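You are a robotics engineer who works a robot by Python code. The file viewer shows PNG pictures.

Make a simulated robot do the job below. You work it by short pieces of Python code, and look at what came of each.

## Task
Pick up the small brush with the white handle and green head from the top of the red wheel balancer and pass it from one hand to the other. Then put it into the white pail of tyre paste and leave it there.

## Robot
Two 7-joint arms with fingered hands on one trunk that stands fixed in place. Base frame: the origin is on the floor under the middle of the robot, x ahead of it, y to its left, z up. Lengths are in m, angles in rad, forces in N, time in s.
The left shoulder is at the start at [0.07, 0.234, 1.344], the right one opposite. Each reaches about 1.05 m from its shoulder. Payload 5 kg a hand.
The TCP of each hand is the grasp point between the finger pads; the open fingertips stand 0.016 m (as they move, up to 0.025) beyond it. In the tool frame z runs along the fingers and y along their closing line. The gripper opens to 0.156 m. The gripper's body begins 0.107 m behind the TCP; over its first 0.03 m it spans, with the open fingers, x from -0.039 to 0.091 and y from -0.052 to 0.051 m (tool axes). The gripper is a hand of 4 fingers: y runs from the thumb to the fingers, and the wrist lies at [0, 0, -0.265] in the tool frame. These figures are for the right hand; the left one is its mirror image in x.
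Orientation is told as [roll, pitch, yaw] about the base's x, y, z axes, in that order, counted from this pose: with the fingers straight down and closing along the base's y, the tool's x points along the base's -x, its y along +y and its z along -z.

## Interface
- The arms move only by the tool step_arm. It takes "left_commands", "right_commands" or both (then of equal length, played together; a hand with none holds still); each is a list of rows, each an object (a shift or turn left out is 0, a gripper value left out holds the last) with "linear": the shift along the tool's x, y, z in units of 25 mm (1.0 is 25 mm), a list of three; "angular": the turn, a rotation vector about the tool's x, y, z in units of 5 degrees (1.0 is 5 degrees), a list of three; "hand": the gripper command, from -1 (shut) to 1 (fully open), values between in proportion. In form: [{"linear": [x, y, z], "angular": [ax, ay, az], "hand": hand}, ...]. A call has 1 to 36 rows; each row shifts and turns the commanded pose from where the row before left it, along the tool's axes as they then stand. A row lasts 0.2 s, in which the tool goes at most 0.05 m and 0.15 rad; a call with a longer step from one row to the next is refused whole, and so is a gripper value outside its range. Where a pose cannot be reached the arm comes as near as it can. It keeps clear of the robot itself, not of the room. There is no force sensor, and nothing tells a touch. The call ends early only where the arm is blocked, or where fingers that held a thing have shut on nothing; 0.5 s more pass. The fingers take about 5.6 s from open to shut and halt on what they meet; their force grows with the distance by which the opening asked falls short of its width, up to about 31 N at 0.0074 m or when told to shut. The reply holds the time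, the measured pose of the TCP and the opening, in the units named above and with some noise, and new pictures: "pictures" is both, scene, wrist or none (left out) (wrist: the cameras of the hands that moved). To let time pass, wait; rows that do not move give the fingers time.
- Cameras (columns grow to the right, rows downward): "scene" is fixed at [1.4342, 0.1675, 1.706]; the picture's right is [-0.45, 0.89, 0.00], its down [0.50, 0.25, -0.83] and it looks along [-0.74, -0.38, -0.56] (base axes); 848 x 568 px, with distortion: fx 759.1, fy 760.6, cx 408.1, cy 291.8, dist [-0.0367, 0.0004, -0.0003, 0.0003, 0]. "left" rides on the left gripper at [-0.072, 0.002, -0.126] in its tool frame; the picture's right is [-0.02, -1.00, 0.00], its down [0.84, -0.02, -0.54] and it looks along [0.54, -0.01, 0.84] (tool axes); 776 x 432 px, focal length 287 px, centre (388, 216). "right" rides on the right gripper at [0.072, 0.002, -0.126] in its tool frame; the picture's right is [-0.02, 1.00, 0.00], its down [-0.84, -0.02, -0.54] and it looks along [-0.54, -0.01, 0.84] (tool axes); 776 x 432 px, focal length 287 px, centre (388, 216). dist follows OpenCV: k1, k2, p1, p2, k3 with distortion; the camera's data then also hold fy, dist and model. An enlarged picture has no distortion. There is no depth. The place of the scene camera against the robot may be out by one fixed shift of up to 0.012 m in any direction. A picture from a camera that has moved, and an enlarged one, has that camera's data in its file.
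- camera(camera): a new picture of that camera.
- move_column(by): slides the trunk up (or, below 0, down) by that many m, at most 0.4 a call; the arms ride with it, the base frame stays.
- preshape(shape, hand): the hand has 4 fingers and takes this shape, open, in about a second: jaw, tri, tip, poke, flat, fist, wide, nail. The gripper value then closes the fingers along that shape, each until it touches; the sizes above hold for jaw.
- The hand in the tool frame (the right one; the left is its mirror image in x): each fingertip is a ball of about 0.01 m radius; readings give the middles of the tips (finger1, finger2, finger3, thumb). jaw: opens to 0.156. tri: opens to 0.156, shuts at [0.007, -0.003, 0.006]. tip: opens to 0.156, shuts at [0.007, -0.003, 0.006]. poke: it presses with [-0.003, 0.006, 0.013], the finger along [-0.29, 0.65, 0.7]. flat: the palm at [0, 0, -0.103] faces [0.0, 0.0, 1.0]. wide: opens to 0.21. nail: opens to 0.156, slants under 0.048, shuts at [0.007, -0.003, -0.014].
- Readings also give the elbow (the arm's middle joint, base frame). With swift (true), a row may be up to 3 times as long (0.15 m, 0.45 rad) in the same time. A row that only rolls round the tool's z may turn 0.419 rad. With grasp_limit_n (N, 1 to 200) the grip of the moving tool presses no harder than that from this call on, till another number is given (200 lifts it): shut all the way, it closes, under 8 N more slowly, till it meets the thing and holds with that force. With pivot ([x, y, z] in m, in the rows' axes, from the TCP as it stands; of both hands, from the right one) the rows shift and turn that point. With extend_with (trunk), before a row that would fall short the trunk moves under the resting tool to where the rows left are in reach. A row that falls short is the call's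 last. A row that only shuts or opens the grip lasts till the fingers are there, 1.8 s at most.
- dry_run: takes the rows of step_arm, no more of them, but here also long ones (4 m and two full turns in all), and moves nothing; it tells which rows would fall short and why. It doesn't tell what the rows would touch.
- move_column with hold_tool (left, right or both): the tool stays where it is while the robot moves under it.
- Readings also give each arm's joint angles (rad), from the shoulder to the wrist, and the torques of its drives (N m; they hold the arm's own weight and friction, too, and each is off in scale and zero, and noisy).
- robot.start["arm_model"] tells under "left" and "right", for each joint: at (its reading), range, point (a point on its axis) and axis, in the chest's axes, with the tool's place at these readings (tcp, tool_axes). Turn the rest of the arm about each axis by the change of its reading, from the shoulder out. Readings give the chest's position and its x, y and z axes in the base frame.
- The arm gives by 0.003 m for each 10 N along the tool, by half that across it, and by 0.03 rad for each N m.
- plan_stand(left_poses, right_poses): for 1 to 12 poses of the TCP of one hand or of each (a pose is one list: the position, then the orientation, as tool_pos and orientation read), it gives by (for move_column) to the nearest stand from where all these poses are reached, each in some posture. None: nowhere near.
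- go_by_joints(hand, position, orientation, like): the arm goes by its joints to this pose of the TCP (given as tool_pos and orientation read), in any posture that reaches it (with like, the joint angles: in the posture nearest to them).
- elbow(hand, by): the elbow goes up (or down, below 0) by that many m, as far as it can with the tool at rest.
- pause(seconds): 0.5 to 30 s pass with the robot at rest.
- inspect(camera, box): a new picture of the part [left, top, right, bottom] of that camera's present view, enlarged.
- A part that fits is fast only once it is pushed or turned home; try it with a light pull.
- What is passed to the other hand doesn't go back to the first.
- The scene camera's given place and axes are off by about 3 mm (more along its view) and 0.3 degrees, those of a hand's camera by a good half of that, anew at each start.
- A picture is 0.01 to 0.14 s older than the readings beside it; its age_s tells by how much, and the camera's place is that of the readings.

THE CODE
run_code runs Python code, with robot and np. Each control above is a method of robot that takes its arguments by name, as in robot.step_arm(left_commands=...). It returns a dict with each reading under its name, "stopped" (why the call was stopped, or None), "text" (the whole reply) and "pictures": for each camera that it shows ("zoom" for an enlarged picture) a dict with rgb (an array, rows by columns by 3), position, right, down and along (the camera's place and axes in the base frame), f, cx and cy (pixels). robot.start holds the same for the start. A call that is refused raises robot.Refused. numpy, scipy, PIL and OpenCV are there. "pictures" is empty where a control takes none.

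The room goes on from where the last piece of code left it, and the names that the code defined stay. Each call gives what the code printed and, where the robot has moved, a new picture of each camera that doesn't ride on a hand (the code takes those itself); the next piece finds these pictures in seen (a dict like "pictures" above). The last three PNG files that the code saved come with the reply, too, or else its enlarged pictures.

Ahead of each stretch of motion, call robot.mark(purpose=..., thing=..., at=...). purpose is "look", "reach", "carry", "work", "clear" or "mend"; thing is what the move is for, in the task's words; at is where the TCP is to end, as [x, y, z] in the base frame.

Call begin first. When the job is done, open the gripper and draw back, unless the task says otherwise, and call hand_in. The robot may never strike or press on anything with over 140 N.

Request:
begin()

```text
The code runs in /workdir/runs/start0.
t: 0.0
left_tool_pos: [0.6778, 0.0328, 1.1818]
left_orientation: [0.0, -0.001, 0.0]
left_gripper_width: 0.1558
left_shape: jaw
left_fingertips: [[-0.0216, 0.088, 0.0066], [0.0225, 0.0881, 0.0062], [0.0219, -0.088, 0.0059], [-0.0226, -0.0875, 0.0063]]
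left_joint angles: [1.656, 0.422, -1.457, 1.185, -1.555, 1.738, -0.801]
left_joint torques: [29.77, 1.22, 12.01, 2.58, 1.31, 0.1, 0.19]
left_elbow: [0.4036, 0.3469, 1.3733]
right_tool_pos: [0.499, -0.4784, 1.2564]
right_orientation: [0.0, 0.0, -0.001]
right_gripper_width: 0.1557
right_shape: jaw
right_fingertips: [[0.0222, 0.087, 0.006], [-0.0229, 0.0873, 0.0065], [-0.0226, -0.0872, 0.0065], [0.0214, -0.0871, 0.006]]
right_joint angles: [1.082, 1.478, -0.646, 1.681, -1.567, 2.011, 1.752]
right_joint torques: [15.25, 8.13, 13.23, -0.5, 1.05, -0.02, 0.01]
right_elbow: [0.1293, -0.5801, 1.3453]
trunk travel left (down, up): [-0.73, 0.21]
chest position: [0.0003, 0.0001, 1.3445]
chest axes: [[1.0, 0.0002, -0.0002], [-0.0002, 1.0, 0.0002], [0.0002, -0.0002, 1.0]]
at 0 s; pictures: scene
```

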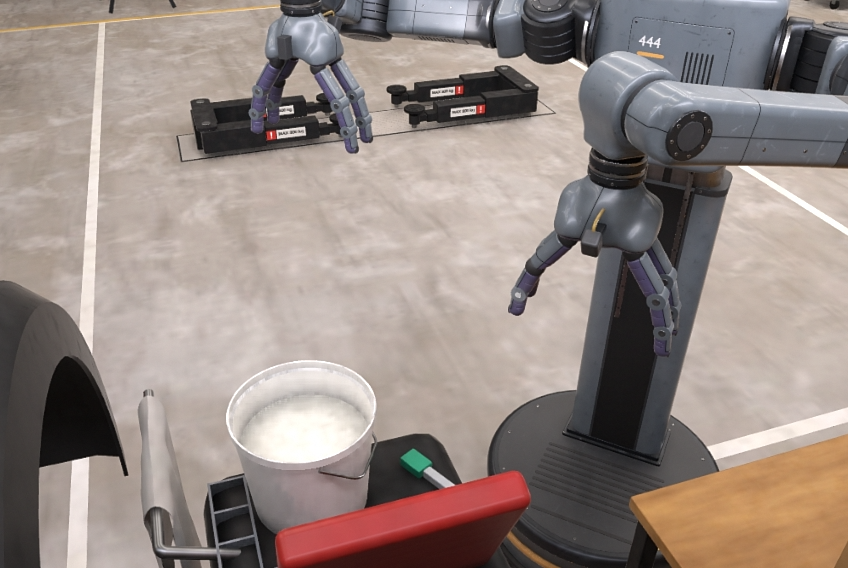

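```python
from PIL import Image
import json
print({k:(v if k not in('pictures','text') else None) for k,v in robot.start.items()})
def save(p,name):
    Image.fromarray(np.asarray(p['rgb']).astype(np.uint8)).save(name)
pl=robot.camera(camera='left')['pictures']; pr=robot.camera(camera='right')['pictures']
print(pl.keys())
L0=pl['left'];R0=pr['right']
save(L0,'L0.png');save(R0,'R0.png')
z=robot.inspect(camera='scene',box=[200,330,560,568])['pictures']['zoom'];save(z,'Z0.png')
Z0=z
for p in (L0,R0,z): print({k:v for k,v in p.items() if k!='rgb'}, p['rgb'].shape)
```

```text
{'stopped': None, 'text': None, 't': 0.0, 'left_tool_pos': [0.6778, 0.0328, 1.1818], 'left_orientation': [0.0, -0.001, 0.0], 'left_gripper_width': 0.1558, 'left_shape': 'jaw', 'left_fingertips': [[-0.0216, 0.088, 0.0066], [0.0225, 0.0881, 0.0062], [0.0219, -0.088, 0.0059], [-0.0226, -0.0875, 0.0063]], 'left_joint angles': [1.656, 0.422, -1.457, 1.185, -1.555, 1.738, -0.801], 'left_joint torques': [29.77, 1.22, 12.01, 2.58, 1.31, 0.1, 0.19], 'left_elbow': [0.4036, 0.3469, 1.3733], 'right_tool_pos': [0.499, -0.4784, 1.2564], 'right_orientation': [0.0, 0.0, -0.001], 'right_gripper_width': 0.1557, 'right_shape': 'jaw', 'right_fingertips': [[0.0222, 0.087, 0.006], [-0.0229, 0.0873, 0.0065], [-0.0226, -0.0872, 0.0065], [0.0214, -0.0871, 0.006]], 'right_joint angles': [1.082, 1.478, -0.646, 1.681, -1.567, 2.011, 1.752], 'right_joint torques': [15.25, 8.13, 13.23, -0.5, 1.05, -0.02, 0.01], 'right_elbow': [0.1293, -0.5801, 1.3453], 'trunk travel left (down, up)': [-0.73, 0.21], 'chest position': [0.0003, 0.0001, 1.3445], 'chest axes': [[1.0, 0.0002, -0.0002], [-0.0002, 1.0, 0.0002], [0.0002, -0.0002, 1.0]], 'pictures': None, 'arm_model': {'left': {'at': [1.65597, 0.42237, -1.45683, 1.1856, -1.55439, 1.73765, -0.80111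], 'range': [[-1.15192, 2.96706], [-0.40143, 2.56563], [-2.56563, 2.56563], [0.03491, 2.51327], [-2.86234, 2.86234], [-2.00713, 2.00713], [-3.00197, 3.00197]], 'point': [[0.0698, 0.1572, 0.0001], [0.0698, 0.2338, 0.0], [0.1656, 0.2771, 0.0082], [0.4021, 0.3481, 0.0322], [0.5207, 0.279, 0.0552], [0.6771, 0.0332, 0.1031], [0.6772, 0.0332, 0.0481]], 'axis': [[0.0, -1.0, 0.0002], [-0.0852, 0.0002, 0.9964], [-0.9088, -0.4099, -0.0776], [0.1311, -0.104, -0.9859], [-0.7085, 0.6858, -0.1665], [0.6955, 0.7186, 0.0001], [-0.0004, 0.0003, 1.0]], 'slides': [False, False, False, False, False, False, False], 'tcp': [0.6772, 0.0332, -0.1615], 'tool_axes': [[-1.0, -0.0006, -0.0004], [-0.0006, 1.0, -0.0003], [0.0004, -0.0003, -1.0]]}, 'right': {'at': [1.08141, 1.4776, -0.64595, 1.68023, -1.568, 2.00992, 1.75318], 'range': [[-1.15192, 2.96706], [-0.40143, 2.56563], [-2.56563, 2.56563], [0.03491, 2.51327], [-2.86234, 2.86234], [-2.00713, 2.00713], [-3.00197, 3.00197]], 'point': [[0.0698, -0.1567, 0.0001], [0.0698, -0.2333, 0.0001], [0.0784, -0.3383, -0.0045], [0.1283, -0.5814, -0.0013], [0.2546, -0.5914, 0.0564], [0.498, -0.4774, 0.1786], [0.498, -0.4774, 0.1236]], 'axis': [[0.0, -1.0, 0.0002], [-0.47, -0.0002, -0.8827], [0.0821, -0.9957, -0.0435], [-0.4189, -0.0741, 0.905], [0.8899, 0.1645, 0.4254], [-0.1816, 0.9834, -0.0005], [0.0003, -0.0004, -1.0]], 'slides': [False, False, False, False, False, False, False], 'tcp': [0.4981, -0.4775, -0.086], 'tool_axes': [[-1.0, -0.0002, -0.0003], [-0.0002, 1.0, -0.0004], [0.0003, -0.0004, -1.0]]}}}
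dict_keys(['left'])
{'position': array([0.7499, 0.0337, 1.3092]), 'right': array([ 2.420e-02, -9.997e-01,  3.000e-04]), 'down': array([-0.8384, -0.0202,  0.5446]), 'along': array([-0.5444, -0.0134, -0.8387]), 'f': 287.1, 'cx': 388.0, 'cy': 216.0, 'age_s': 0.105} (432, 776, 3)
{'position': array([ 0.4269, -0.4755,  1.3832]), 'right': array([ 0.0225,  0.9997, -0.0017]), 'down': array([ 0.8384, -0.018 ,  0.5446]), 'along': array([ 0.5445, -0.0136, -0.8387]), 'f': 287.1, 'cx': 388.0, 'cy': 216.0, 'age_s': 0.128} (432, 776, 3)
{'position': array([1.4342, 0.1675, 1.706 ]), 'right': array([-0.4534,  0.8913,  0.    ]), 'down': array([ 0.5008,  0.2548, -0.8272]), 'along': array([-0.7373, -0.3751, -0.5619]), 'f': 1775.0, 'cx': 490.6, 'cy': -83.9, 'age_s': 0.109} (572, 848, 3)
at 0 s; pictures: L0.png, R0.png, Z0.png
```

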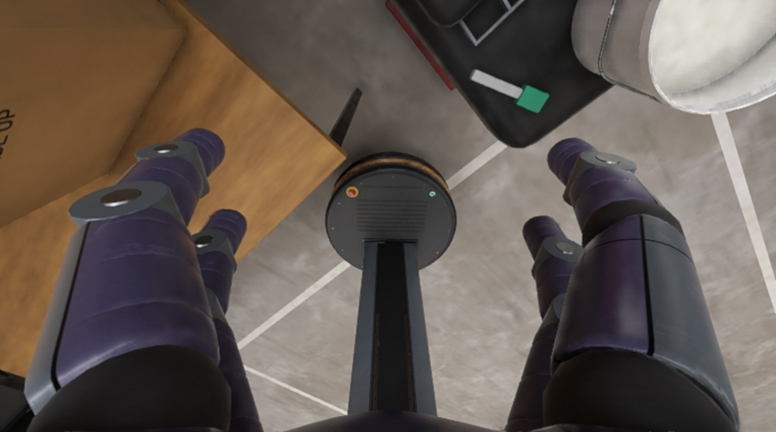

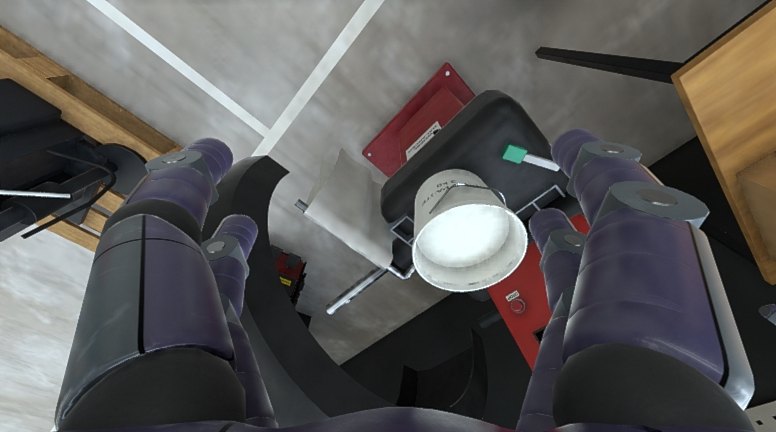

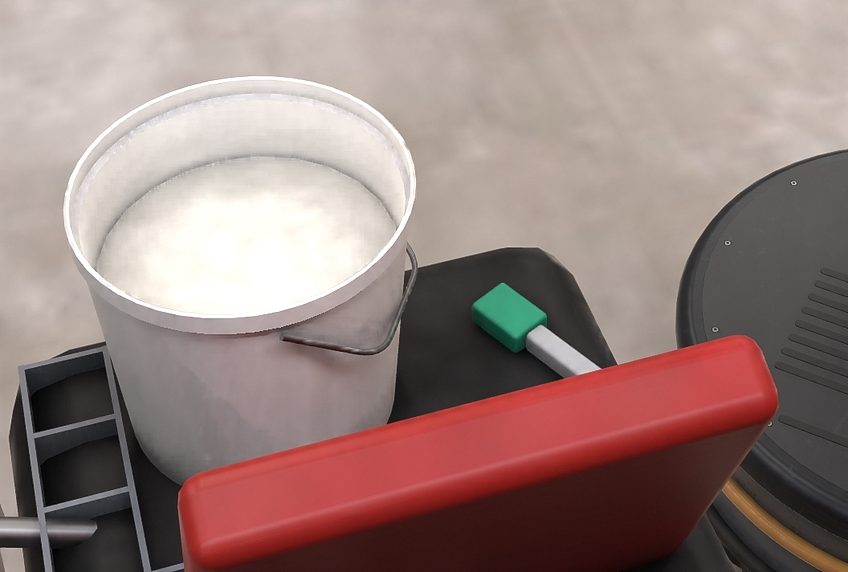

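```python
ZL=robot.inspect(camera='left',box=[440,40,580,140])['pictures']['zoom'];save(ZL,'ZL.png')
ZR=robot.inspect(camera='right',box=[470,110,600,200])['pictures']['zoom'];save(ZR,'ZR.png')
ZS=robot.inspect(camera='scene',box=[360,420,500,515])['pictures']['zoom'];save(ZS,'ZS.png')
for p in (ZL,ZR,ZS): print({k:v for k,v in p.items() if k!='rgb'}, p['rgb'].shape)
```

```text
{'position': array([0.7499, 0.0337, 1.3092]), 'right': array([ 2.420e-02, -9.997e-01,  3.000e-04]), 'down': array([-0.8384, -0.0202,  0.5446]), 'along': array([-0.5444, -0.0134, -0.8387]), 'f': 1240.3, 'cx': -139.0, 'cy': 760.3, 'age_s': 0.105} (432, 776, 3)
{'position': array([ 0.4269, -0.4755,  1.3832]), 'right': array([ 0.0225,  0.9997, -0.0017]), 'down': array([ 0.8384, -0.018 ,  0.5446]), 'along': array([ 0.5445, -0.0136, -0.8387]), 'f': 1378.1, 'cx': -317.6, 'cy': 508.8, 'age_s': 0.128} (432, 776, 3)
{'position': array([1.4342, 0.1675, 1.706 ]), 'right': array([-0.4534,  0.8913,  0.    ]), 'down': array([ 0.5008,  0.2548, -0.8272]), 'along': array([-0.7373, -0.3751, -0.5619]), 'f': 4543.3, 'cx': 292.6, 'cy': -767.1, 'age_s': 0.109} (572, 848, 3)
at 0 s; pictures: ZL.png, ZR.png, ZS.png
```

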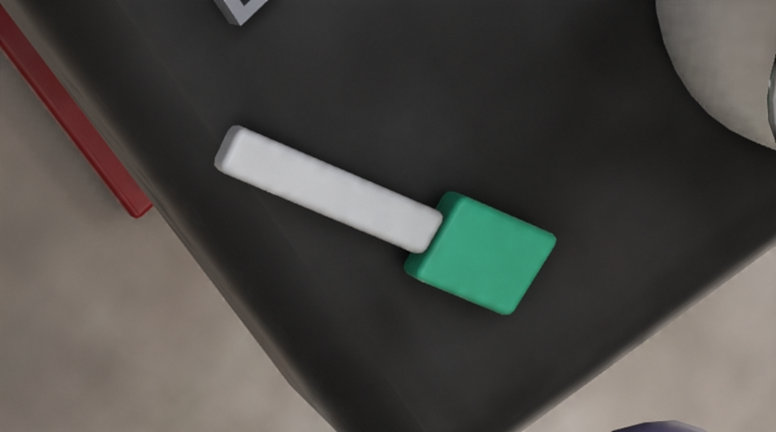

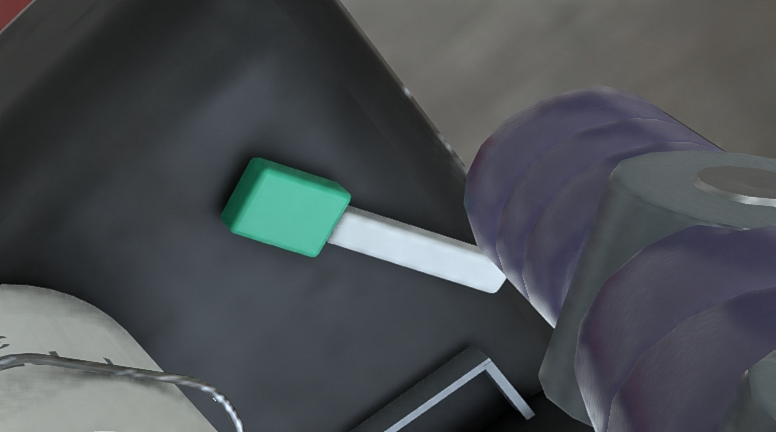

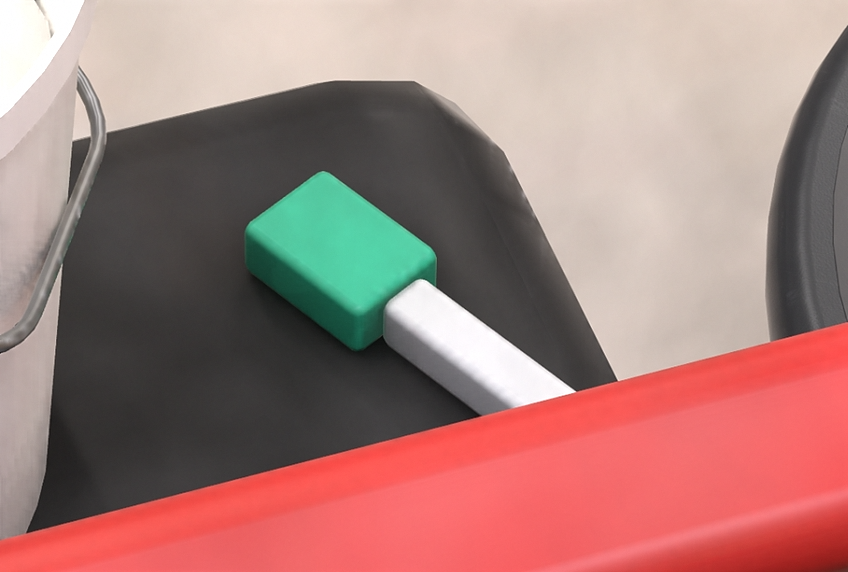

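```python
import cv2
from scipy.spatial.transform import Rotation as Rot
from scipy.optimize import least_squares
S0=robot.start['pictures']['scene']
print({k:v for k,v in S0.items() if k!='rgb'})
def ray(p,uv):
    u,v=uv
    if 'dist' in p and p['dist'] is not None:
        K=np.array([[p['f'],0,p['cx']],[0,p.get('fy',p['f']),p['cy']],[0,0,1]])
        x,y=cv2.undistortPoints(np.array([[[u,v]]],float),K,np.array(p['dist'],float))[0,0]
    else:
        x=(u-p['cx'])/p['f'];y=(v-p['cy'])/p['f']
    d=np.array(p['along'])+x*np.array(p['right'])+y*np.array(p['down'])
    return np.array(p['position']),d/np.linalg.norm(d)
def tri(obs):
    A=np.zeros((3,3));b=np.zeros(3);rs=[ray(p,uv) for p,uv in obs]
    for o,d in rs:
        M=np.eye(3)-np.outer(d,d);A+=M;b+=M@o
    X=np.linalg.solve(A,b)
    return X,[round(float(np.linalg.norm(np.cross(X-o,d))),4) for o,d in rs]
def onz(p,uv,z):
    o,d=ray(p,uv);return o+d*(z-o[2])/d[2]
def proj(p,X):
    X=np.atleast_2d(X)-np.array(p['position'])
    x=X@np.array(p['right']);y=X@np.array(p['down']);z=X@np.array(p['along'])
    x=x/z;y=y/z
    if 'dist' in p and p['dist'] is not None:
        k1,k2,p1,p2,k3=p['dist'];r2=x*x+y*y;s=1+k1*r2+k2*r2*r2
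        x,y=x*s+2*p1*x*y+p2*(r2+2*x*x),y*s+p1*(r2+2*y*y)+2*p2*x*y
    return np.stack([p['cx']+p['f']*x,p['cy']+p.get('fy',p['f'])*y],1)
np.set_printoptions(precision=4,suppress=True)
for n,s,l,r in [('A',(324,174),(510,312),(264,168)),('B',(249,226),(554,238),(233,230)),('C',(358,311),(464,198),(316,254)),('D',(434,252),(417,274),(348,196))]:
    print(n,*tri([(ZS,s),(ZL,l),(ZR,r)]), *tri([(ZL,l),(ZR,r)]))
print('h root +x',*tri([(ZS,(394,311)),(ZL,(441,214)),(ZR,(328,241))]))
print('h end +x',*tri([(ZL,(240,127)),(ZR,(493,292))]))
print('tray corner',*tri([(ZL,(240,23)),(ZR,(489,361))]))
```

```text
{'position': array([1.4342, 0.1675, 1.706 ]), 'right': array([-0.4534,  0.8913,  0.    ]), 'down': array([ 0.5008,  0.2548, -0.8272]), 'along': array([-0.7373, -0.3751, -0.5619]), 'f': 759.1, 'cx': 408.1, 'cy': 291.8, 'fy': 760.6, 'dist': array([-0.0367,  0.0004, -0.0003,  0.0003,  0.    ]), 'model': 'radial', 'age_s': 0.109}
A [ 0.6375 -0.2274  0.7928] [0.0028, 0.0029, 0.002] [ 0.6361 -0.2276  0.7972] [0.0008, 0.0008]
B [ 0.6655 -0.2358  0.7941] [0.0024, 0.0024, 0.0019] [ 0.6642 -0.2357  0.7978] [0.0007, 0.0007]
C [ 0.6786 -0.1963  0.7937] [0.0028, 0.0027, 0.0027] [ 0.677  -0.1964  0.798 ] [0.0013, 0.0013]
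D [ 0.6508 -0.1872  0.7931] [0.0022, 0.0019, 0.0016] [ 0.6497 -0.1872  0.7963] [0.0004, 0.0004]
h root +x [ 0.6726 -0.19    0.7911] [0.0026, 0.003, 0.0014]
h end +x [ 0.6989 -0.1082  0.7938] [0.0009, 0.0009]
tray corner [ 0.7326 -0.1013  0.7969] [0.0004, 0.0004]
at 0 s; pictures: none, as the robot has not moved
```

```python
ZL2=robot.inspect(camera='left',box=[376,0,776,220])['pictures']['zoom'];save(ZL2,'ZL2.png')
ZR2=robot.inspect(camera='right',box=[330,150,650,330])['pictures']['zoom'];save(ZR2,'ZR2.png')
ZS2=robot.inspect(camera='scene',box=[480,130,720,380])['pictures']['zoom'];save(ZS2,'ZS2.png')
```

```text
at 0 s; pictures: ZL2.png, ZR2.png, ZS2.png
```

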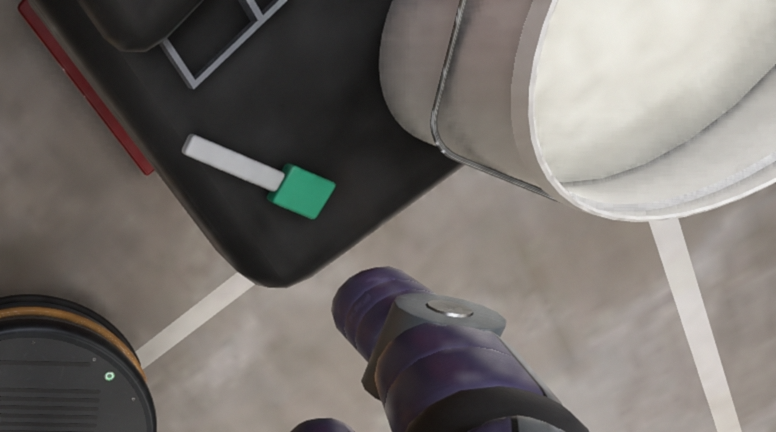

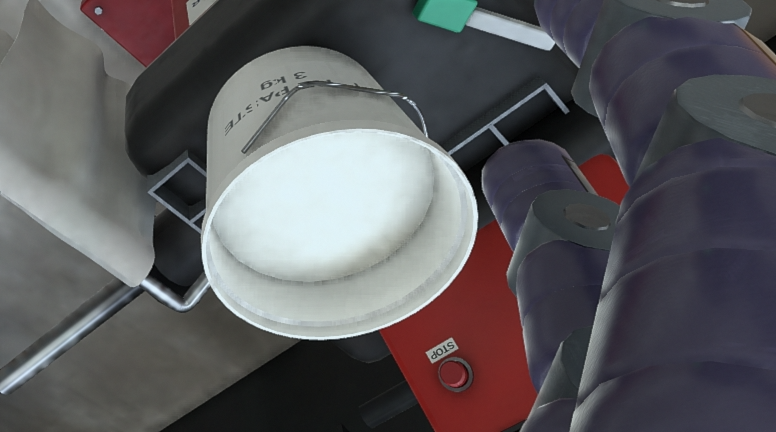

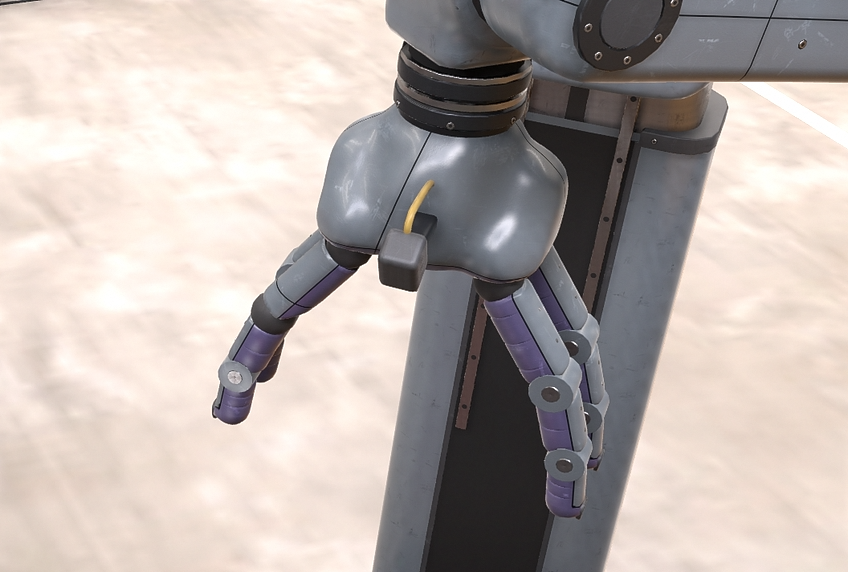

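```python
def fitcircle(obs,x0):
    def res(x):
        r=[]
        for p,uv in obs:
            P=onz(p,uv,x[2]); r.append(np.hypot(P[0]-x[0],P[1]-x[1])-x[3])
        return r
    s=least_squares(res,x0);return s.x,np.round(s.fun,4)
rim=[(ZR2,uv) for uv in [(201,250),(477,215),(320,339),(360,128),(240,311),(430,302),(455,163),(250,167)]]+[(Z0,uv) for uv in [(64,208),(260,76),(416,185),(130,112),(370,111),(215,319),(350,283),(100,283)]]+[(ZL2,uv) for uv in [(528,110),(640,221),(570,200),(740,200),(546,20)]]
print(fitcircle(rim,[0.75,-0.35,0.98,0.1]))
paste=[(ZR2,uv) for uv in [(305,281),(240,262),(380,260),(425,215),(434,180)]]+[(Z0,uv) for uv in [(260,156),(150,192),(105,240),(350,180),(390,220)]]+[(ZL2,uv) for uv in [(580,181),(660,156),(740,100)]]
print(fitcircle(paste,[0.75,-0.35,0.92,0.1]))
base=[(ZR2,uv) for uv in [(305,46),(250,62),(350,58),(220,90)]]+[(ZL2,uv) for uv in [(380,70),(390,112),(420,141)]]+[(Z0,uv) for uv in [(150,465),(175,483)]]
print(fitcircle(base,[0.75,-0.35,0.78,0.1]))
for z in (0.776,):
    for uv in [(270,286),(225,255),(160,180),(100,90),(330,258),(455,170)]: print('edge',onz(ZL2,uv,z))
    for uv in [(165,40),(130,50),(100,30)]: print('post',onz(ZL2,uv,z))
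for z in (1.0,1.05,1.1,1.15,1.2):
    print(z,[onz(S0,uv,z) for uv in [(278,532),(520,471),(530,500)]])
for z in (.7,.75,.8,.85,.9): print(z,onz(S0,(630,497),z),onz(L0,(346,155),z),onz(R0,(672,76),z))
```

```text
(array([ 0.7862, -0.3318,  0.9616,  0.1067]), array([-0.0004,  0.0022,  0.0002,  0.0013, -0.0058,  0.002 ,  0.0023,
       -0.0017,  0.0003, -0.0023, -0.001 , -0.0014, -0.0057,  0.0025,
        0.0014,  0.0024, -0.0029,  0.0039,  0.0003,  0.0079, -0.0053]))
(array([ 0.7856, -0.333 ,  0.9004,  0.0963]), array([-0.0004, -0.0013,  0.0005,  0.0023,  0.0022, -0.003 , -0.0039,
       -0.0018, -0.0051, -0.0035,  0.0026,  0.005 ,  0.0064]))
(array([ 0.7874, -0.3329,  0.7867,  0.0932]), array([ 0.0018,  0.0003,  0.0003, -0.0018, -0.0017, -0.0001,  0.0004,
        0.    ,  0.0008]))
edge [ 0.5663 -0.2148  0.776 ]
edge [ 0.5958 -0.1635  0.776 ]
edge [ 0.661  -0.0907  0.776 ]
edge [ 0.7288 -0.0302  0.776 ]
edge [ 0.5953 -0.265   0.776 ]
edge [ 0.6756 -0.3503  0.776 ]
post [ 0.7641 -0.0783  0.776 ]
post [ 0.7569 -0.0514  0.776 ]
post [ 0.7693 -0.0262  0.776 ]
1.0 [array([ 1.0059, -0.2159,  1.    ]), array([ 0.7948, -0.0032,  1.    ]), array([0.8324, 0.0231, 1.    ])]
1.05 [array([ 1.0362, -0.1888,  1.05  ]), array([0.84  , 0.0089, 1.05  ]), array([0.875 , 0.0333, 1.05  ])]
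1.1 [array([ 1.0666, -0.1616,  1.1   ]), array([0.8853, 0.021 , 1.1   ]), array([0.9176, 0.0435, 1.1   ])]
1.15 [array([ 1.0969, -0.1345,  1.15  ]), array([0.9306, 0.0331, 1.15  ]), array([0.9602, 0.0538, 1.15  ])]
1.2 [array([ 1.1272, -0.1073,  1.2   ]), array([0.9759, 0.0451, 1.2   ]), array([1.0029, 0.064 , 1.2   ])]
0.7 [0.4944 0.1113 0.7   ] [0.5139 0.1212 0.7   ] [0.5245 0.1324 0.7   ]
0.75 [0.5411 0.1141 0.75  ] [0.5332 0.114  0.75  ] [0.5173 0.0879 0.75  ]
0.8 [0.5878 0.1169 0.8   ] [0.5526 0.1069 0.8   ] [0.5102 0.0434 0.8   ]
0.85 [0.6345 0.1197 0.85  ] [0.572  0.0997 0.85  ] [ 0.503  -0.0011  0.85  ]
0.9 [0.6812 0.1225 0.9   ] [0.5914 0.0925 0.9   ] [ 0.4959 -0.0455  0.9   ]
at 0 s; pictures: none, as the robot has not moved
```

```python
ZR3=robot.inspect(camera='right',box=[420,190,700,400])['pictures']['zoom'];save(ZR3,'ZR3.png')
ZS3=robot.inspect(camera='scene',box=[240,440,640,568])['pictures']['zoom'];save(ZS3,'ZS3.png')
```

```text
at 0 s; pictures: ZR3.png, ZS3.png
```

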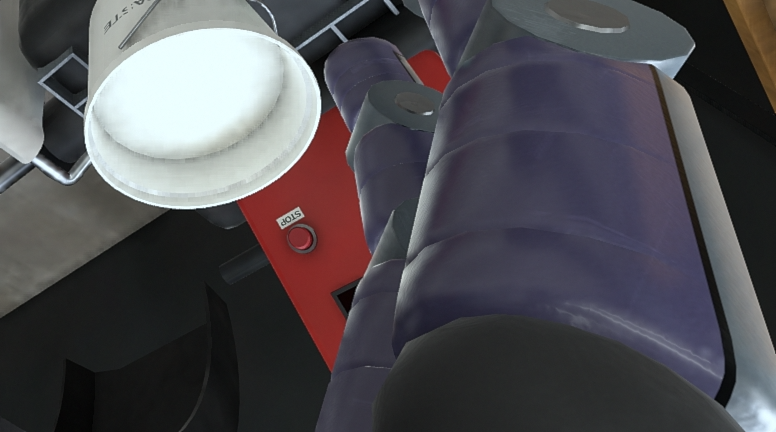

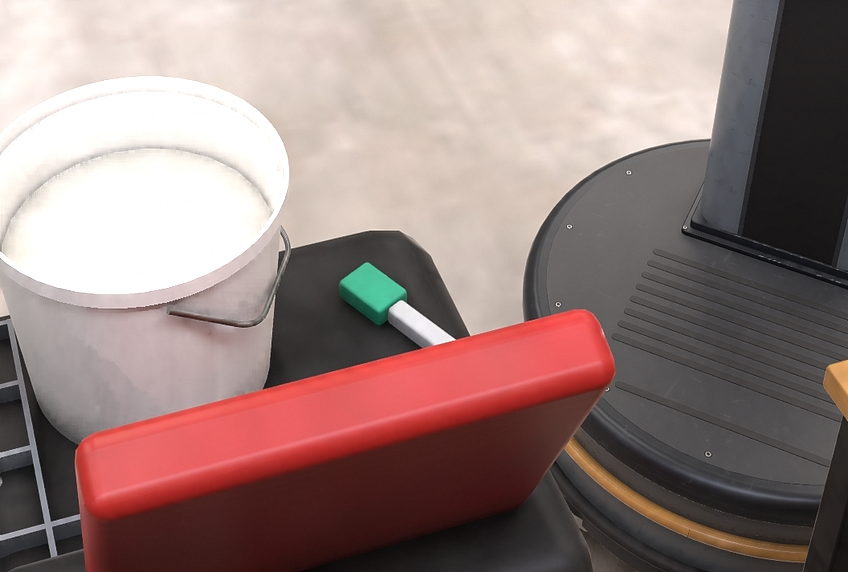

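```python
o,d1=ray(ZR3,(238,205));_,d2=ray(ZR3,(330,372));n=np.cross(d1,d2)
for uv in [(78,445),(88,515)]:
    os_,ds=ray(ZS3,uv);P=os_+ds*((o-os_)@n)/(ds@n);print('panel top',P)
zt=1.05
for uv in [(590,311),(613,375)]: print(onz(ZS3,uv,P[2]))
for z in (.8,.83,.86,.89,.92): print(z,onz(ZR3,(432,52),z),onz(ZS3,(528,503),z),onz(ZL2,(130,50),z))
# brush fit by masks
def masks(p):
    a=p['rgb'].astype(int);g=(a[...,1]-a[...,0]>25)&(a[...,1]>a[...,2]-5)
    return g
import itertools
def boxpts(c,yaw,L,W,H,r=0.003):
    # rounded box hull points
    dirs=np.array([v for v in itertools.product([-1,-.5,0,.5,1],repeat=3) if any(v)]);dirs=dirs/np.linalg.norm(dirs,axis=1)[:,None]
    cs=np.array(list(itertools.product([-1,1],repeat=3)))*(np.array([L,W,H])/2-r)
    P=(cs[:,None]+r*dirs[None]).reshape(-1,3)
    return Rot.from_euler('z',yaw).apply(P)+c
angs=np.linspace(0,2*np.pi,48,endpoint=False);D=np.stack([np.cos(angs),np.sin(angs)],1)
def support(m):
    n,lab,st,_=cv2.connectedComponentsWithStats(m.astype(np.uint8));k=1+np.argmax(st[1:,4])
    ys,xs=np.nonzero(lab==k);return (np.stack([xs,ys],1)@D.T).max(0)
cams=[ZL,ZR,ZS];sup=[support(masks(p)) for p in cams]
def res(x):
    r=[]
    for i,(p,s) in enumerate(zip(cams,sup)):
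        P=boxpts(x[:3],x[3],*x[4:7])
        uv=proj(p,P)+x[7+2*i:9+2*i]
        sc=np.linalg.norm(x[:3]-p['position'])/p['f']*1000
        r+=list(((uv@D.T).max(0)-s)*sc)
        r+=list(x[7+2*i:9+2*i]*sc*(0.1 if i==2 else 0.4))
    return r
s=least_squares(res,[.657,-.212,.787,1.25,.045,.033,.02,0,0,0,0,0,0],x_scale=[.001]*3+[.01]+[.001]*3+[1]*6);print(s.x,np.std(s.fun))
head=s.x
for uv in [(229,150),(218,165),(240,127),(430,232),(441,214),(420,252)]: print(onz(ZL,uv,0.794))
```

```text
panel top [ 1.0588 -0.171   1.0815]
panel top [ 1.0069 -0.2182  0.9344]
[ 0.737  -0.0199  0.9344]
[0.7795 0.0105 0.9344]
0.8 [ 0.8134 -0.0181  0.8   ] [ 0.7928 -0.0312  0.8   ] [ 0.7565 -0.0476  0.8   ]
0.83 [ 0.7935 -0.0416  0.83  ] [ 0.814  -0.0246  0.83  ] [ 0.7562 -0.0428  0.83  ]
0.86 [ 0.7737 -0.0651  0.86  ] [ 0.8352 -0.018   0.86  ] [ 0.7558 -0.038   0.86  ]
0.89 [ 0.7538 -0.0887  0.89  ] [ 0.8565 -0.0115  0.89  ] [ 0.7554 -0.0332  0.89  ]
0.92 [ 0.7339 -0.1122  0.92  ] [ 0.8777 -0.0049  0.92  ] [ 0.755  -0.0284  0.92  ]
[ 0.6565 -0.2118  0.7919  1.2502  0.0444  0.0319  0.0181 -0.2315 -2.0506
  0.1759 -1.6409 -6.5992 27.6645] 0.2094610218722967
[ 0.6919 -0.106   0.794 ]
[ 0.6867 -0.1028  0.794 ]
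[ 0.6996 -0.1087  0.794 ]
[ 0.6651 -0.1893  0.794 ]
[ 0.6716 -0.1918  0.794 ]
[ 0.6578 -0.1874  0.794 ]
at 0 s; pictures: none, as the robot has not moved
```

```python
print('W1',*tri([(ZL2,(437,148)),(ZR2,(300,85))]))
print('W2',*tri([(Z0,(415,265)),(ZR2,(300,85))]),*tri([(Z0,(380,352)),(ZR2,(405,97))]),*tri([(Z0,(415,265)),(ZR2,(405,97))]))
RD=np.diag([-1.,1,-1])
def Rm(o): return Rot.from_euler('xyz',o).as_matrix()@RD
def Ro(R): return Rot.from_matrix(R@RD).as_euler('xyz')
def pose(p,R): return [float(v) for v in list(p)+list(Ro(R))]
u=np.array([np.cos(1.256),np.sin(1.256),0]);hc=np.array([0.6565,-0.2118,0.790])
gp=hc+u*(0.096-0.022);gp[2]=0.799
print(gp)
Lp=[list(gp)+[0,0,1.256],[0.56,-0.08,1.05,-0.785,0,0]]
Rp=[[0.49,-0.08,1.05,0.785,0,0],[0.755,-0.332,0.92,0,-0.2,0],[0.755,-0.332,1.03,0,-0.2,0]]
print(robot.plan_stand(left_poses=Lp,right_poses=Rp)['text'])
print(robot.plan_stand(left_poses=Lp[:1])['text'])
def relrow(p0,R0_,p1,R1):
    return {'linear':[float(v) for v in R0_.T@(np.array(p1)-p0)/0.025],'angular':[float(v) for v in Rot.from_matrix(R0_.T@R1).as_rotvec()/np.radians(5)]}
st=robot.start
p0=np.array(st['left_tool_pos']);Ra=Rm(st['left_orientation']);Rg=Rm([0,0,1.256])
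print(robot.dry_run(left_commands=[relrow(p0,Ra,gp+[0,0,.08],Rg),relrow(gp+[0,0,.08],Rg,gp,Rg)])['text'])
```

```text
W1 [ 0.7095 -0.3258  0.7979] [0.0189, 0.0189]
W2 [ 0.6959 -0.3083  0.8231] [0.0373, 0.0373] [ 0.7418 -0.2509  0.8129] [0.0139, 0.0139] [ 0.7095 -0.2576  0.8582] [0.0005, 0.0005]
[ 0.6794 -0.1414  0.799 ]
by: -0.2
by: -0.2
every row is in reach
left fingertips at the last pose, as now bent (base frame): [[0.602, -0.093, 0.794], [0.588, -0.135, 0.794], [0.756, -0.189, 0.793], [0.769, -0.148, 0.793]]
at 0 s; pictures: scene
```

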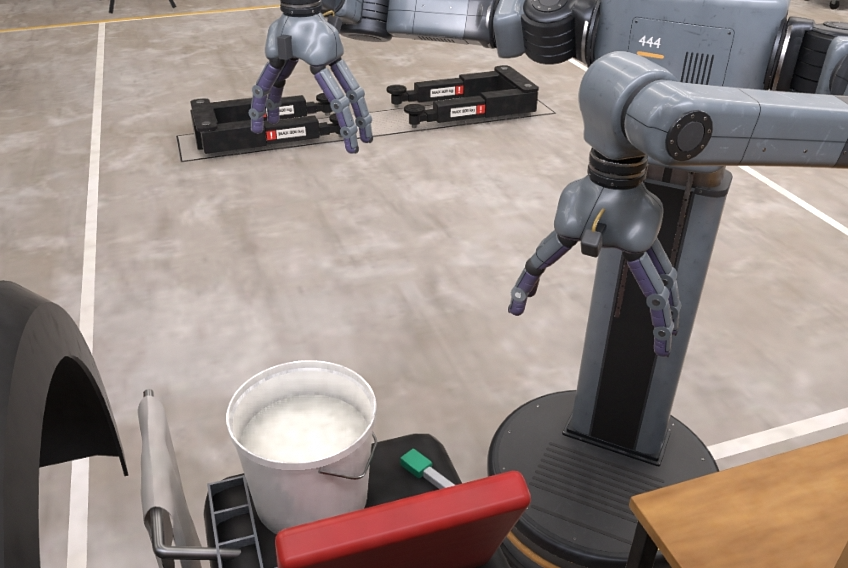

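```python
AM=robot.start['arm_model']
def fk(side,q,cz):
    m=AM[side];R=np.eye(3);t=np.zeros(3);pts=[]
    for i in range(7):
        a=np.array(m['axis'][i]);p=np.array(m['point'][i]);pts.append(R@p+t)
        Ri=Rot.from_rotvec(a/np.linalg.norm(a)*(q[i]-m['at'][i])).as_matrix()
        t=R@(p-Ri@p)+t;R=R@Ri
    c=np.array([0,0,cz])
    return R@np.array(m['tcp'])+t+c,R@np.array(m['tool_axes']).T,np.array(pts)+c
def ik(side,p,R,cz,q0):
    rg=np.array(AM[side]['range'])
    def f(q):
        P,Rq,_=fk(side,q,cz);return np.r_[P-p,0.3*Rot.from_matrix(Rq@R.T).as_rotvec(),0.003*(q-q0)]
    s=least_squares(f,np.clip(q0,rg[:,0]+.02,rg[:,1]-.02),bounds=(rg[:,0]+.01,rg[:,1]-.01));return s.x,np.linalg.norm(s.fun[:6])
for dz in (0,-.1,-.15,-.2):
    print(dz)
    for side,ps in (('left',Lp),('right',Rp)):
        q=np.array(AM[side]['at'])
        for P in ps:
            q,e=ik(side,np.array(P[:3]),Rm(P[3:]),1.3445+dz,q);print(' ',side,np.round(q,2),round(e,4),np.round(fk(side,q,1.3445+dz)[2][3],2))
print('box',onz(L0,(185,25),.72),onz(R0,(738,178),.72),onz(L0,(115,165),.72))
ZL4=robot.inspect(camera='left',box=[0,0,400,240])['pictures']['zoom'];save(ZL4,'ZL4.png')
ZR4=robot.inspect(camera='right',box=[500,60,776,330])['pictures']['zoom'];save(ZR4,'ZR4.png')
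```

```text
0
  left [ 1.17 -0.26 -1.62  0.3  -1.75  1.22  0.29] 0.0002 [0.37 0.11 1.21]
  left [ 0.95  0.73 -1.13  1.7  -1.46  1.05 -0.84] 0.0001 [0.31 0.44 1.19]
  right [ 0.53  1.16 -0.76  1.98 -1.29  1.1   2.06] 0.0001 [ 0.17 -0.55  1.22]
  right [ 1.02  0.81 -1.05  1.14 -2.    1.31  1.82] 0.0001 [ 0.3  -0.47  1.22]
  right [ 1.14  0.85 -1.01  1.22 -1.97  1.49  1.84] 0.0 [ 0.31 -0.48  1.26]
-0.1
  left [ 1.31 -0.09 -1.59  0.65 -1.74  1.37  0.44] 0.0001 [0.4  0.17 1.15]
  left [ 1.06  0.71 -1.04  1.74 -1.42  1.19 -0.72] 0.0001 [0.33 0.44 1.12]
  right [ 0.68  1.17 -0.69  2.03 -1.22  1.23  2.21] 0.0001 [ 0.19 -0.55  1.14]
  right [ 1.13  0.85 -1.02  1.22 -1.96  1.47  1.84] 0.0001 [ 0.31 -0.48  1.15]
  right [ 1.28  0.85 -0.98  1.23 -1.94  1.65  1.84] 0.0 [ 0.32 -0.48  1.19]
-0.15
  left [ 1.37 -0.05 -1.57  0.73 -1.72  1.43  0.48] 0.0001 [0.41 0.18 1.13]
  left [ 1.12  0.68 -0.99  1.74 -1.4   1.26 -0.67] 0.0001 [0.34 0.43 1.08]
  right [ 0.77  1.14 -0.66  2.02 -1.19  1.31  2.28] 0.0 [ 0.2  -0.54  1.09]
  right [ 1.2   0.86 -1.01  1.23 -1.94  1.55  1.84] 0.0001 [ 0.31 -0.48  1.12]
  right [ 1.36  0.83 -0.98  1.2  -1.93  1.72  1.83] 0.0 [ 0.32 -0.48  1.16]
-0.2
  left [ 1.44 -0.03 -1.55  0.78 -1.69  1.5   0.5 ] 0.0001 [0.42 0.19 1.1 ]
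  left [ 1.18  0.65 -0.95  1.72 -1.38  1.34 -0.62] 0.0001 [0.35 0.43 1.05]
  right [ 0.87  1.1  -0.63  2.   -1.17  1.4   2.36] 0.0 [ 0.22 -0.54  1.05]
  right [ 1.28  0.86 -1.01  1.23 -1.92  1.62  1.84] 0.0001 [ 0.32 -0.48  1.09]
  right [ 1.45  0.81 -0.99  1.16 -1.92  1.79  1.82] 0.0 [ 0.33 -0.47  1.13]
box [0.7481 0.3804 0.72  ] [0.7618 0.4018 0.72  ] [0.4864 0.6261 0.72  ]
at 0 s; pictures: ZL4.png, ZR4.png
```

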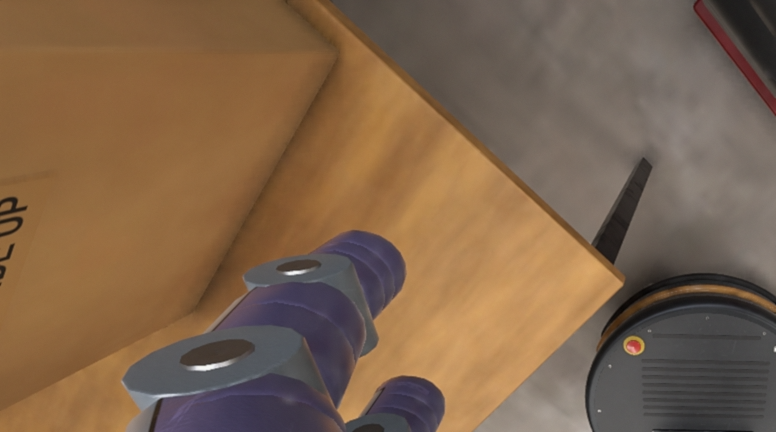

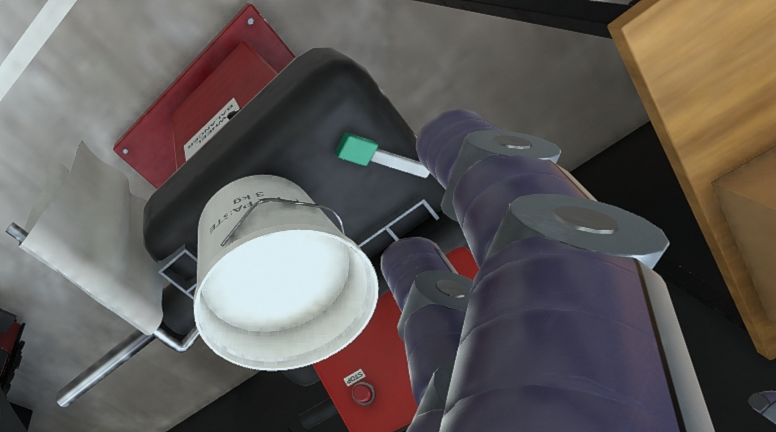

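```python
from scipy.spatial.transform import Slerp
from math import comb
last=dict(robot.start)
def upd(r):
    global last
    for k,v in r.items():
        if k!='pictures': last[k]=v
    return r
def cur(side): return np.array(last[side+'_tool_pos']),Rm(last[side+'_orientation'])
def ease(t): t=np.clip(t,0,1);return t*t*(3-2*t)
def bez(P,t):
    n=len(P)-1;return sum(comb(n,i)*t**i*(1-t)**(n-i)*np.array(P[i],float) for i in range(n+1))
def path(p0,R0_,ctrl,R1,n,rot=(0,1)):
    rv=Rot.from_matrix(R0_.T@R1).as_rotvec();out=[]
    for i in range(n+1):
        t=i/n;out.append((bez([p0]+list(ctrl),ease(t)),R0_@Rot.from_rotvec(rv*ease((t-rot[0])/(rot[1]-rot[0]))).as_matrix()))
    return out
def hv(w): return float(np.clip(2*w/0.156-1,-1,1))
def rows(ps,hand=None):
    out=[]
    for (a,A),(b,B) in zip(ps[:-1],ps[1:]):
        r=relrow(a,A,b,B)
        if hand is not None: r['hand']=hand
        out.append(r)
    return out
def mx(rs): return max(np.linalg.norm(r['linear']) for r in rs)*.025,max(np.linalg.norm(r['angular']) for r in rs)*np.radians(5)
pre=gp+[0,0,0.06]
robot.mark(purpose='reach',thing='small brush with the white handle and green head',at=[float(v) for v in gp])
r=upd(robot.move_column(by=-0.12));print(r['text'])
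p0,Ra=cur('left')
ps=path(p0,Ra,[[pre[0],pre[1]+0.02,1.04],pre],Rg,20,rot=(0,.85));rs=rows(ps,hv(0.045));print(mx(rs))
d=robot.dry_run(left_commands=rs)['text'];print(d)
if 'every row is in reach' in d:
    r=upd(robot.step_arm(left_commands=rs,pictures='wrist'));print(r['text'])
    L1=r['pictures']['left'];save(L1,'L1.png')
```

```text
t: 2.0
left_tool_pos: [0.6776, 0.0325, 1.063]
left_orientation: [0.0, -0.001, 0.002]
left_gripper_width: 0.1558
left_shape: jaw
left_fingertips: [[-0.0216, 0.088, 0.0066], [0.0225, 0.0881, 0.0062], [0.0219, -0.088, 0.0059], [-0.0226, -0.0875, 0.0063]]
left_joint angles: [1.651, 0.422, -1.45, 1.185, -1.56, 1.74, -0.801]
left_joint torques: [29.39, 0.4, 11.89, 2.88, 1.2, 0.03, 0.19]
left_elbow: [0.4013, 0.3457, 1.2557]
right_tool_pos: [0.499, -0.4782, 1.1398]
right_orientation: [0.0, -0.002, -0.001]
right_gripper_width: 0.1557
right_shape: jaw
right_fingertips: [[0.0222, 0.087, 0.006], [-0.0229, 0.0873, 0.0065], [-0.0226, -0.0872, 0.0065], [0.0214, -0.0871, 0.006]]
right_joint angles: [1.042, 1.475, -0.604, 1.681, -1.573, 2.011, 1.754]
right_joint torques: [14.51, 8.6, 12.82, -0.56, 0.99, -0.1, 0.08]
right_elbow: [0.1255, -0.5801, 1.2238]
trunk travel left (down, up): [-0.61, 0.33]
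chest position: [-0.0005, -0.0007, 1.2256]
chest axes: [[1.0, 0.0, 0.0002], [0.0, 1.0, 0.0], [-0.0002, 0.0, 1.0]]
(np.float64(0.020455172108009442), np.float64(0.11051946863570089))
every row is in reach
left fingertips at the last pose, as now bent (base frame): [[0.602, -0.093, 0.852], [0.588, -0.135, 0.852], [0.756, -0.189, 0.852], [0.769, -0.148, 0.852]]
t: 6.3
left_tool_pos: [0.6796, -0.1415, 0.8594]
left_orientation: [0.0, 0.004, 1.254]
left_gripper_width: 0.045
left_shape: jaw
left_fingertips: [[-0.0216, 0.0318, 0.0065], [0.022, 0.0318, 0.0061], [0.0218, -0.0319, 0.0062], [-0.0222, -0.0319, 0.0065]]
left_joint angles: [1.417, -0.035, -1.574, 0.771, -1.677, 1.461, 0.494]
left_joint torques: [30.61, -1.07, 9.07, 4.29, 1.16, 0.07, 0.18]
left_elbow: [0.416, 0.1867, 1.1729]
right_tool_pos: [0.4976, -0.477, 1.1379]
right_orientation: [0.0, 0.0, -0.001]
right_gripper_width: 0.1557
right_shape: jaw
right_fingertips: [[0.0222, 0.087, 0.006], [-0.0229, 0.0873, 0.0065], [-0.0226, -0.0872, 0.0065], [0.0214, -0.0871, 0.006]]
right_joint angles: [1.04, 1.475, -0.606, 1.682, -1.573, 2.011, 1.754]
right_joint torques: [14.42, 8.75, 13.95, -0.69, 1.11, -0.02, 0.04]
right_elbow: [0.1255, -0.5801, 1.2238]
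left joints allow a turn about the tool's z of: [3.491, -2.443]
trunk travel left (down, up): [-0.61, 0.33]
chest position: [-0.0, -0.0008, 1.2256]
chest axes: [[1.0, 0.0, -0.0002], [0.0, 1.0, 0.0001], [0.0002, -0.0001, 1.0]]
at 6 s; pictures: scene, L1.png
```

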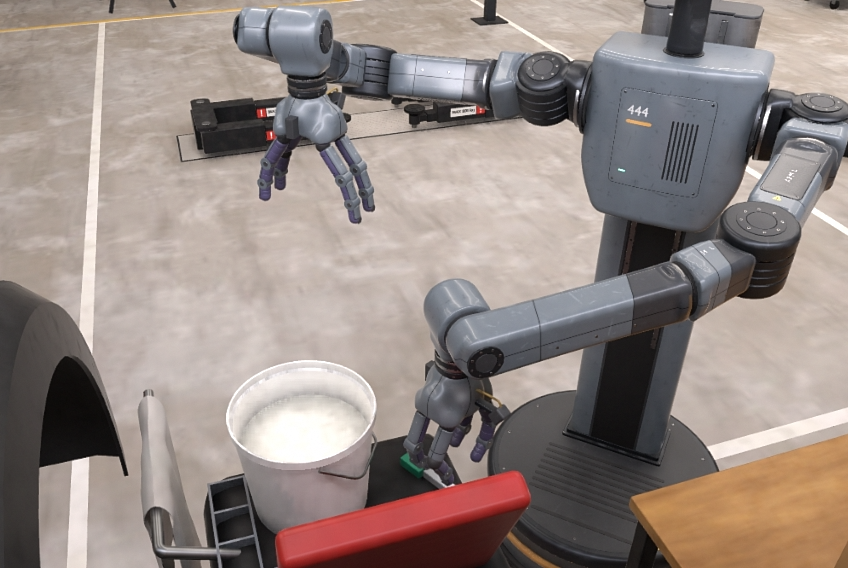

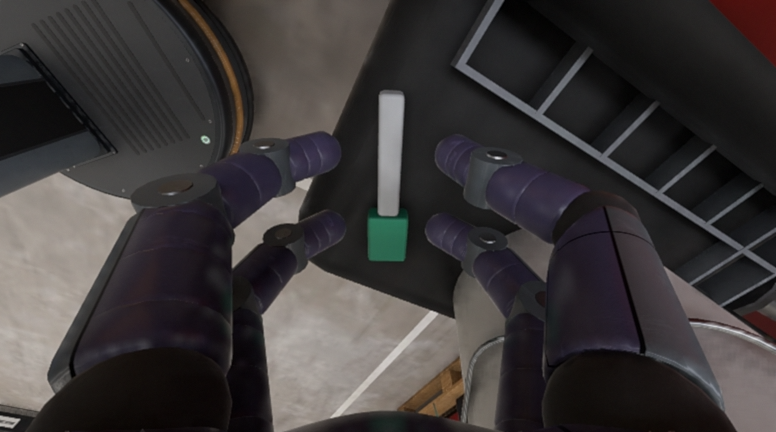

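```python
ZL5=robot.inspect(camera='left',box=[290,75,490,275])['pictures']['zoom'];save(ZL5,'ZL5.png')
R1=robot.camera(camera='right')['pictures']['right'];save(R1,'R1.png')
cams=[ZL,ZR,ZL5,ZS];sup=[support(masks(p)) for p in cams]
def res(x):
    r=[]
    for i,(p,s) in enumerate(zip(cams,sup)):
        P=boxpts(x[:3],x[3],*x[4:7])
        uv=proj(p,P)+x[7+2*i:9+2*i]
        sc=np.linalg.norm(x[:3]-p['position'])/p['f']*1000
        r+=list(((uv@D.T).max(0)-s)*sc)
        r+=list(x[7+2*i:9+2*i]*sc*[.4,.4,.6,.1][i])
    return r
s=least_squares(res,list(head[:7])+[0]*8,x_scale=[.001]*3+[.01]+[.001]*3+[1]*8);print(s.x,np.std(s.fun))
print({k:v for k,v in ZL5.items() if k!='rgb'})
pL,RL=cur('left')
print(proj(L1,np.array(last['left_fingertips'])@RL.T+pL))
```

```text
[ 0.6565 -0.2132  0.7897  1.2486  0.0447  0.0319  0.0179 -1.2204 -1.1779
  4.9437  0.2068  0.7227  0.6061 -2.1927 23.7839] 0.21607590905109053
{'position': array([ 0.6999, -0.0739,  0.9838]), 'right': array([ 0.9567, -0.2911,  0.0002]), 'down': array([-0.2438, -0.8008,  0.547 ]), 'along': array([-0.1591, -0.5234, -0.8371]), 'f': 620.2, 'cx': 383.7, 'cy': 304.6, 'age_s': 0.097}
[[322.3881 150.2028]
 [330.3208 226.1084]
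 [444.7405 227.6963]
 [456.5586 151.7358]]
at 6 s; pictures: ZL5.png, R1.png
```

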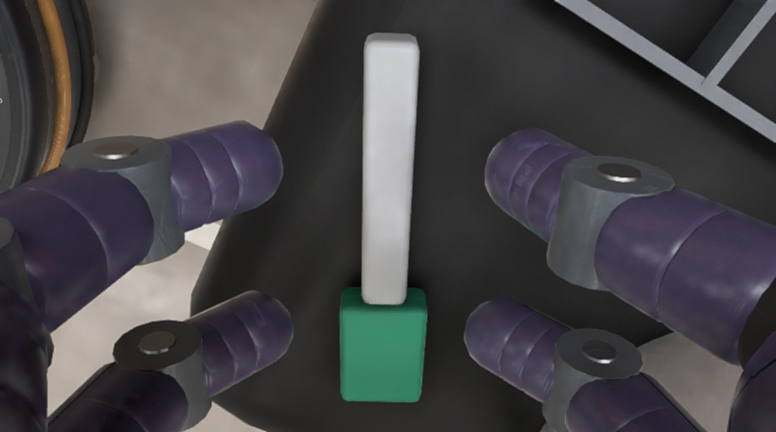

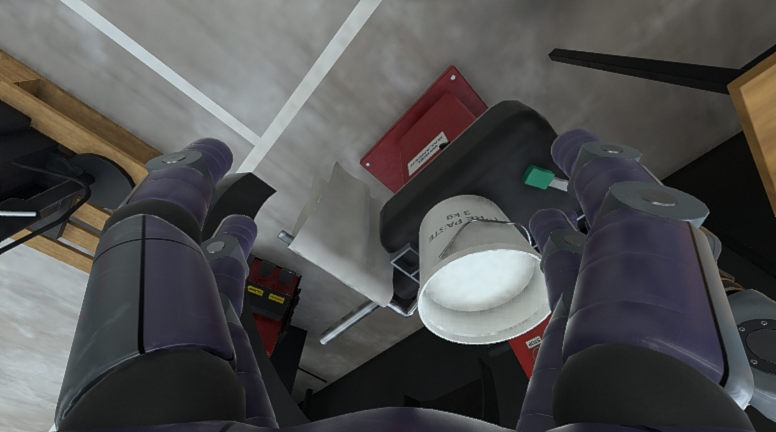

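```python
def wmask(p,seed,thr=110):
    a=p['rgb'].astype(int);m=(a.min(2)>thr)&(a.max(2)-a.min(2)<30)
    n,lab=cv2.connectedComponents(m.astype(np.uint8));return lab==lab[seed[1],seed[0]]
hs=[support(wmask(ZL,(330,190),85)),support(wmask(ZL5,(388,170),80))]
off=[s.x[7:9],s.x[11:13]]
def hres(x):
    r=[]
    for p,sp,o in zip([ZL,ZL5],hs,off):
        P=Rot.from_euler('yz',[x[7],x[3]]).apply(boxpts(np.zeros(3),0,*x[4:7]))+x[:3]
        sc=np.linalg.norm(x[:3]-p['position'])/p['f']*1000
        r+=list((((proj(p,P)+o)@D.T).max(0)-sp)*sc)
    return r
h=least_squares(hres,[.678,-.148,.789,1.25,.09,.014,.014,0],x_scale=[.001]*3+[.01]+[.001]*3+[.01]);print(h.x,np.std(h.fun))
print(onz(ZL5,(391,40),.7955),onz(ZL5,(384,303),.7955),onz(ZL5,(381,401),.797))
```

```text
[ 0.6779 -0.1489  0.7885  1.2494  0.0887  0.0159  0.0214 -0.0558] 0.1394416138827414
[ 0.6922 -0.1065  0.7955] [ 0.6644 -0.191   0.7955] [ 0.6499 -0.2345  0.797 ]
at 6 s; pictures: none, as the robot has not moved
```

```python
u=np.array([np.cos(1.25),np.sin(1.25),0])
gp=np.array([0.6783,-0.1488,0.7972])+0.008*u;Rg=Rm([0,0,1.25])
robot.mark(purpose='reach',thing='small brush with the white handle and green head',at=[float(v) for v in gp])
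p0,Ra=cur('left')
rs=rows(path(p0,Ra,[gp],Rg,7),hv(0.032))
r=upd(robot.step_arm(left_commands=rs,pictures='wrist'))
def show(side): print(last['stopped'],{k:v for k,v in last.items() if k.startswith(side)})
show('left');L2=r['pictures']['left'];save(L2,'L2.png')
ZL6=robot.inspect(camera='left',box=[270,100,510,340])['pictures']['zoom'];save(ZL6,'ZL6.png')
ZS6=robot.inspect(camera='scene',box=[370,420,510,515])['pictures']['zoom'];save(ZS6,'ZS6.png')
```

```text
None {'left_tool_pos': [0.6804, -0.141, 0.798], 'left_orientation': [0.0, 0.004, 1.254], 'left_gripper_width': 0.0334, 'left_shape': 'jaw', 'left_fingertips': [[-0.0222, 0.0261, 0.0059], [0.0224, 0.0256, 0.0064], [0.0217, -0.025, 0.0063], [-0.0221, -0.0251, 0.0062]], 'left_joint angles': [1.34, -0.077, -1.606, 0.679, -1.702, 1.381, 0.454], 'left_joint torques': [28.23, -2.17, 7.03, 4.71, 1.09, -0.1, 0.2], 'left_elbow': [0.4064, 0.1731, 1.1433], "left joints allow a turn about the tool's z of": [3.316, -2.443]}
at 8 s; pictures: scene, L2.png, ZL6.png, ZS6.png
```

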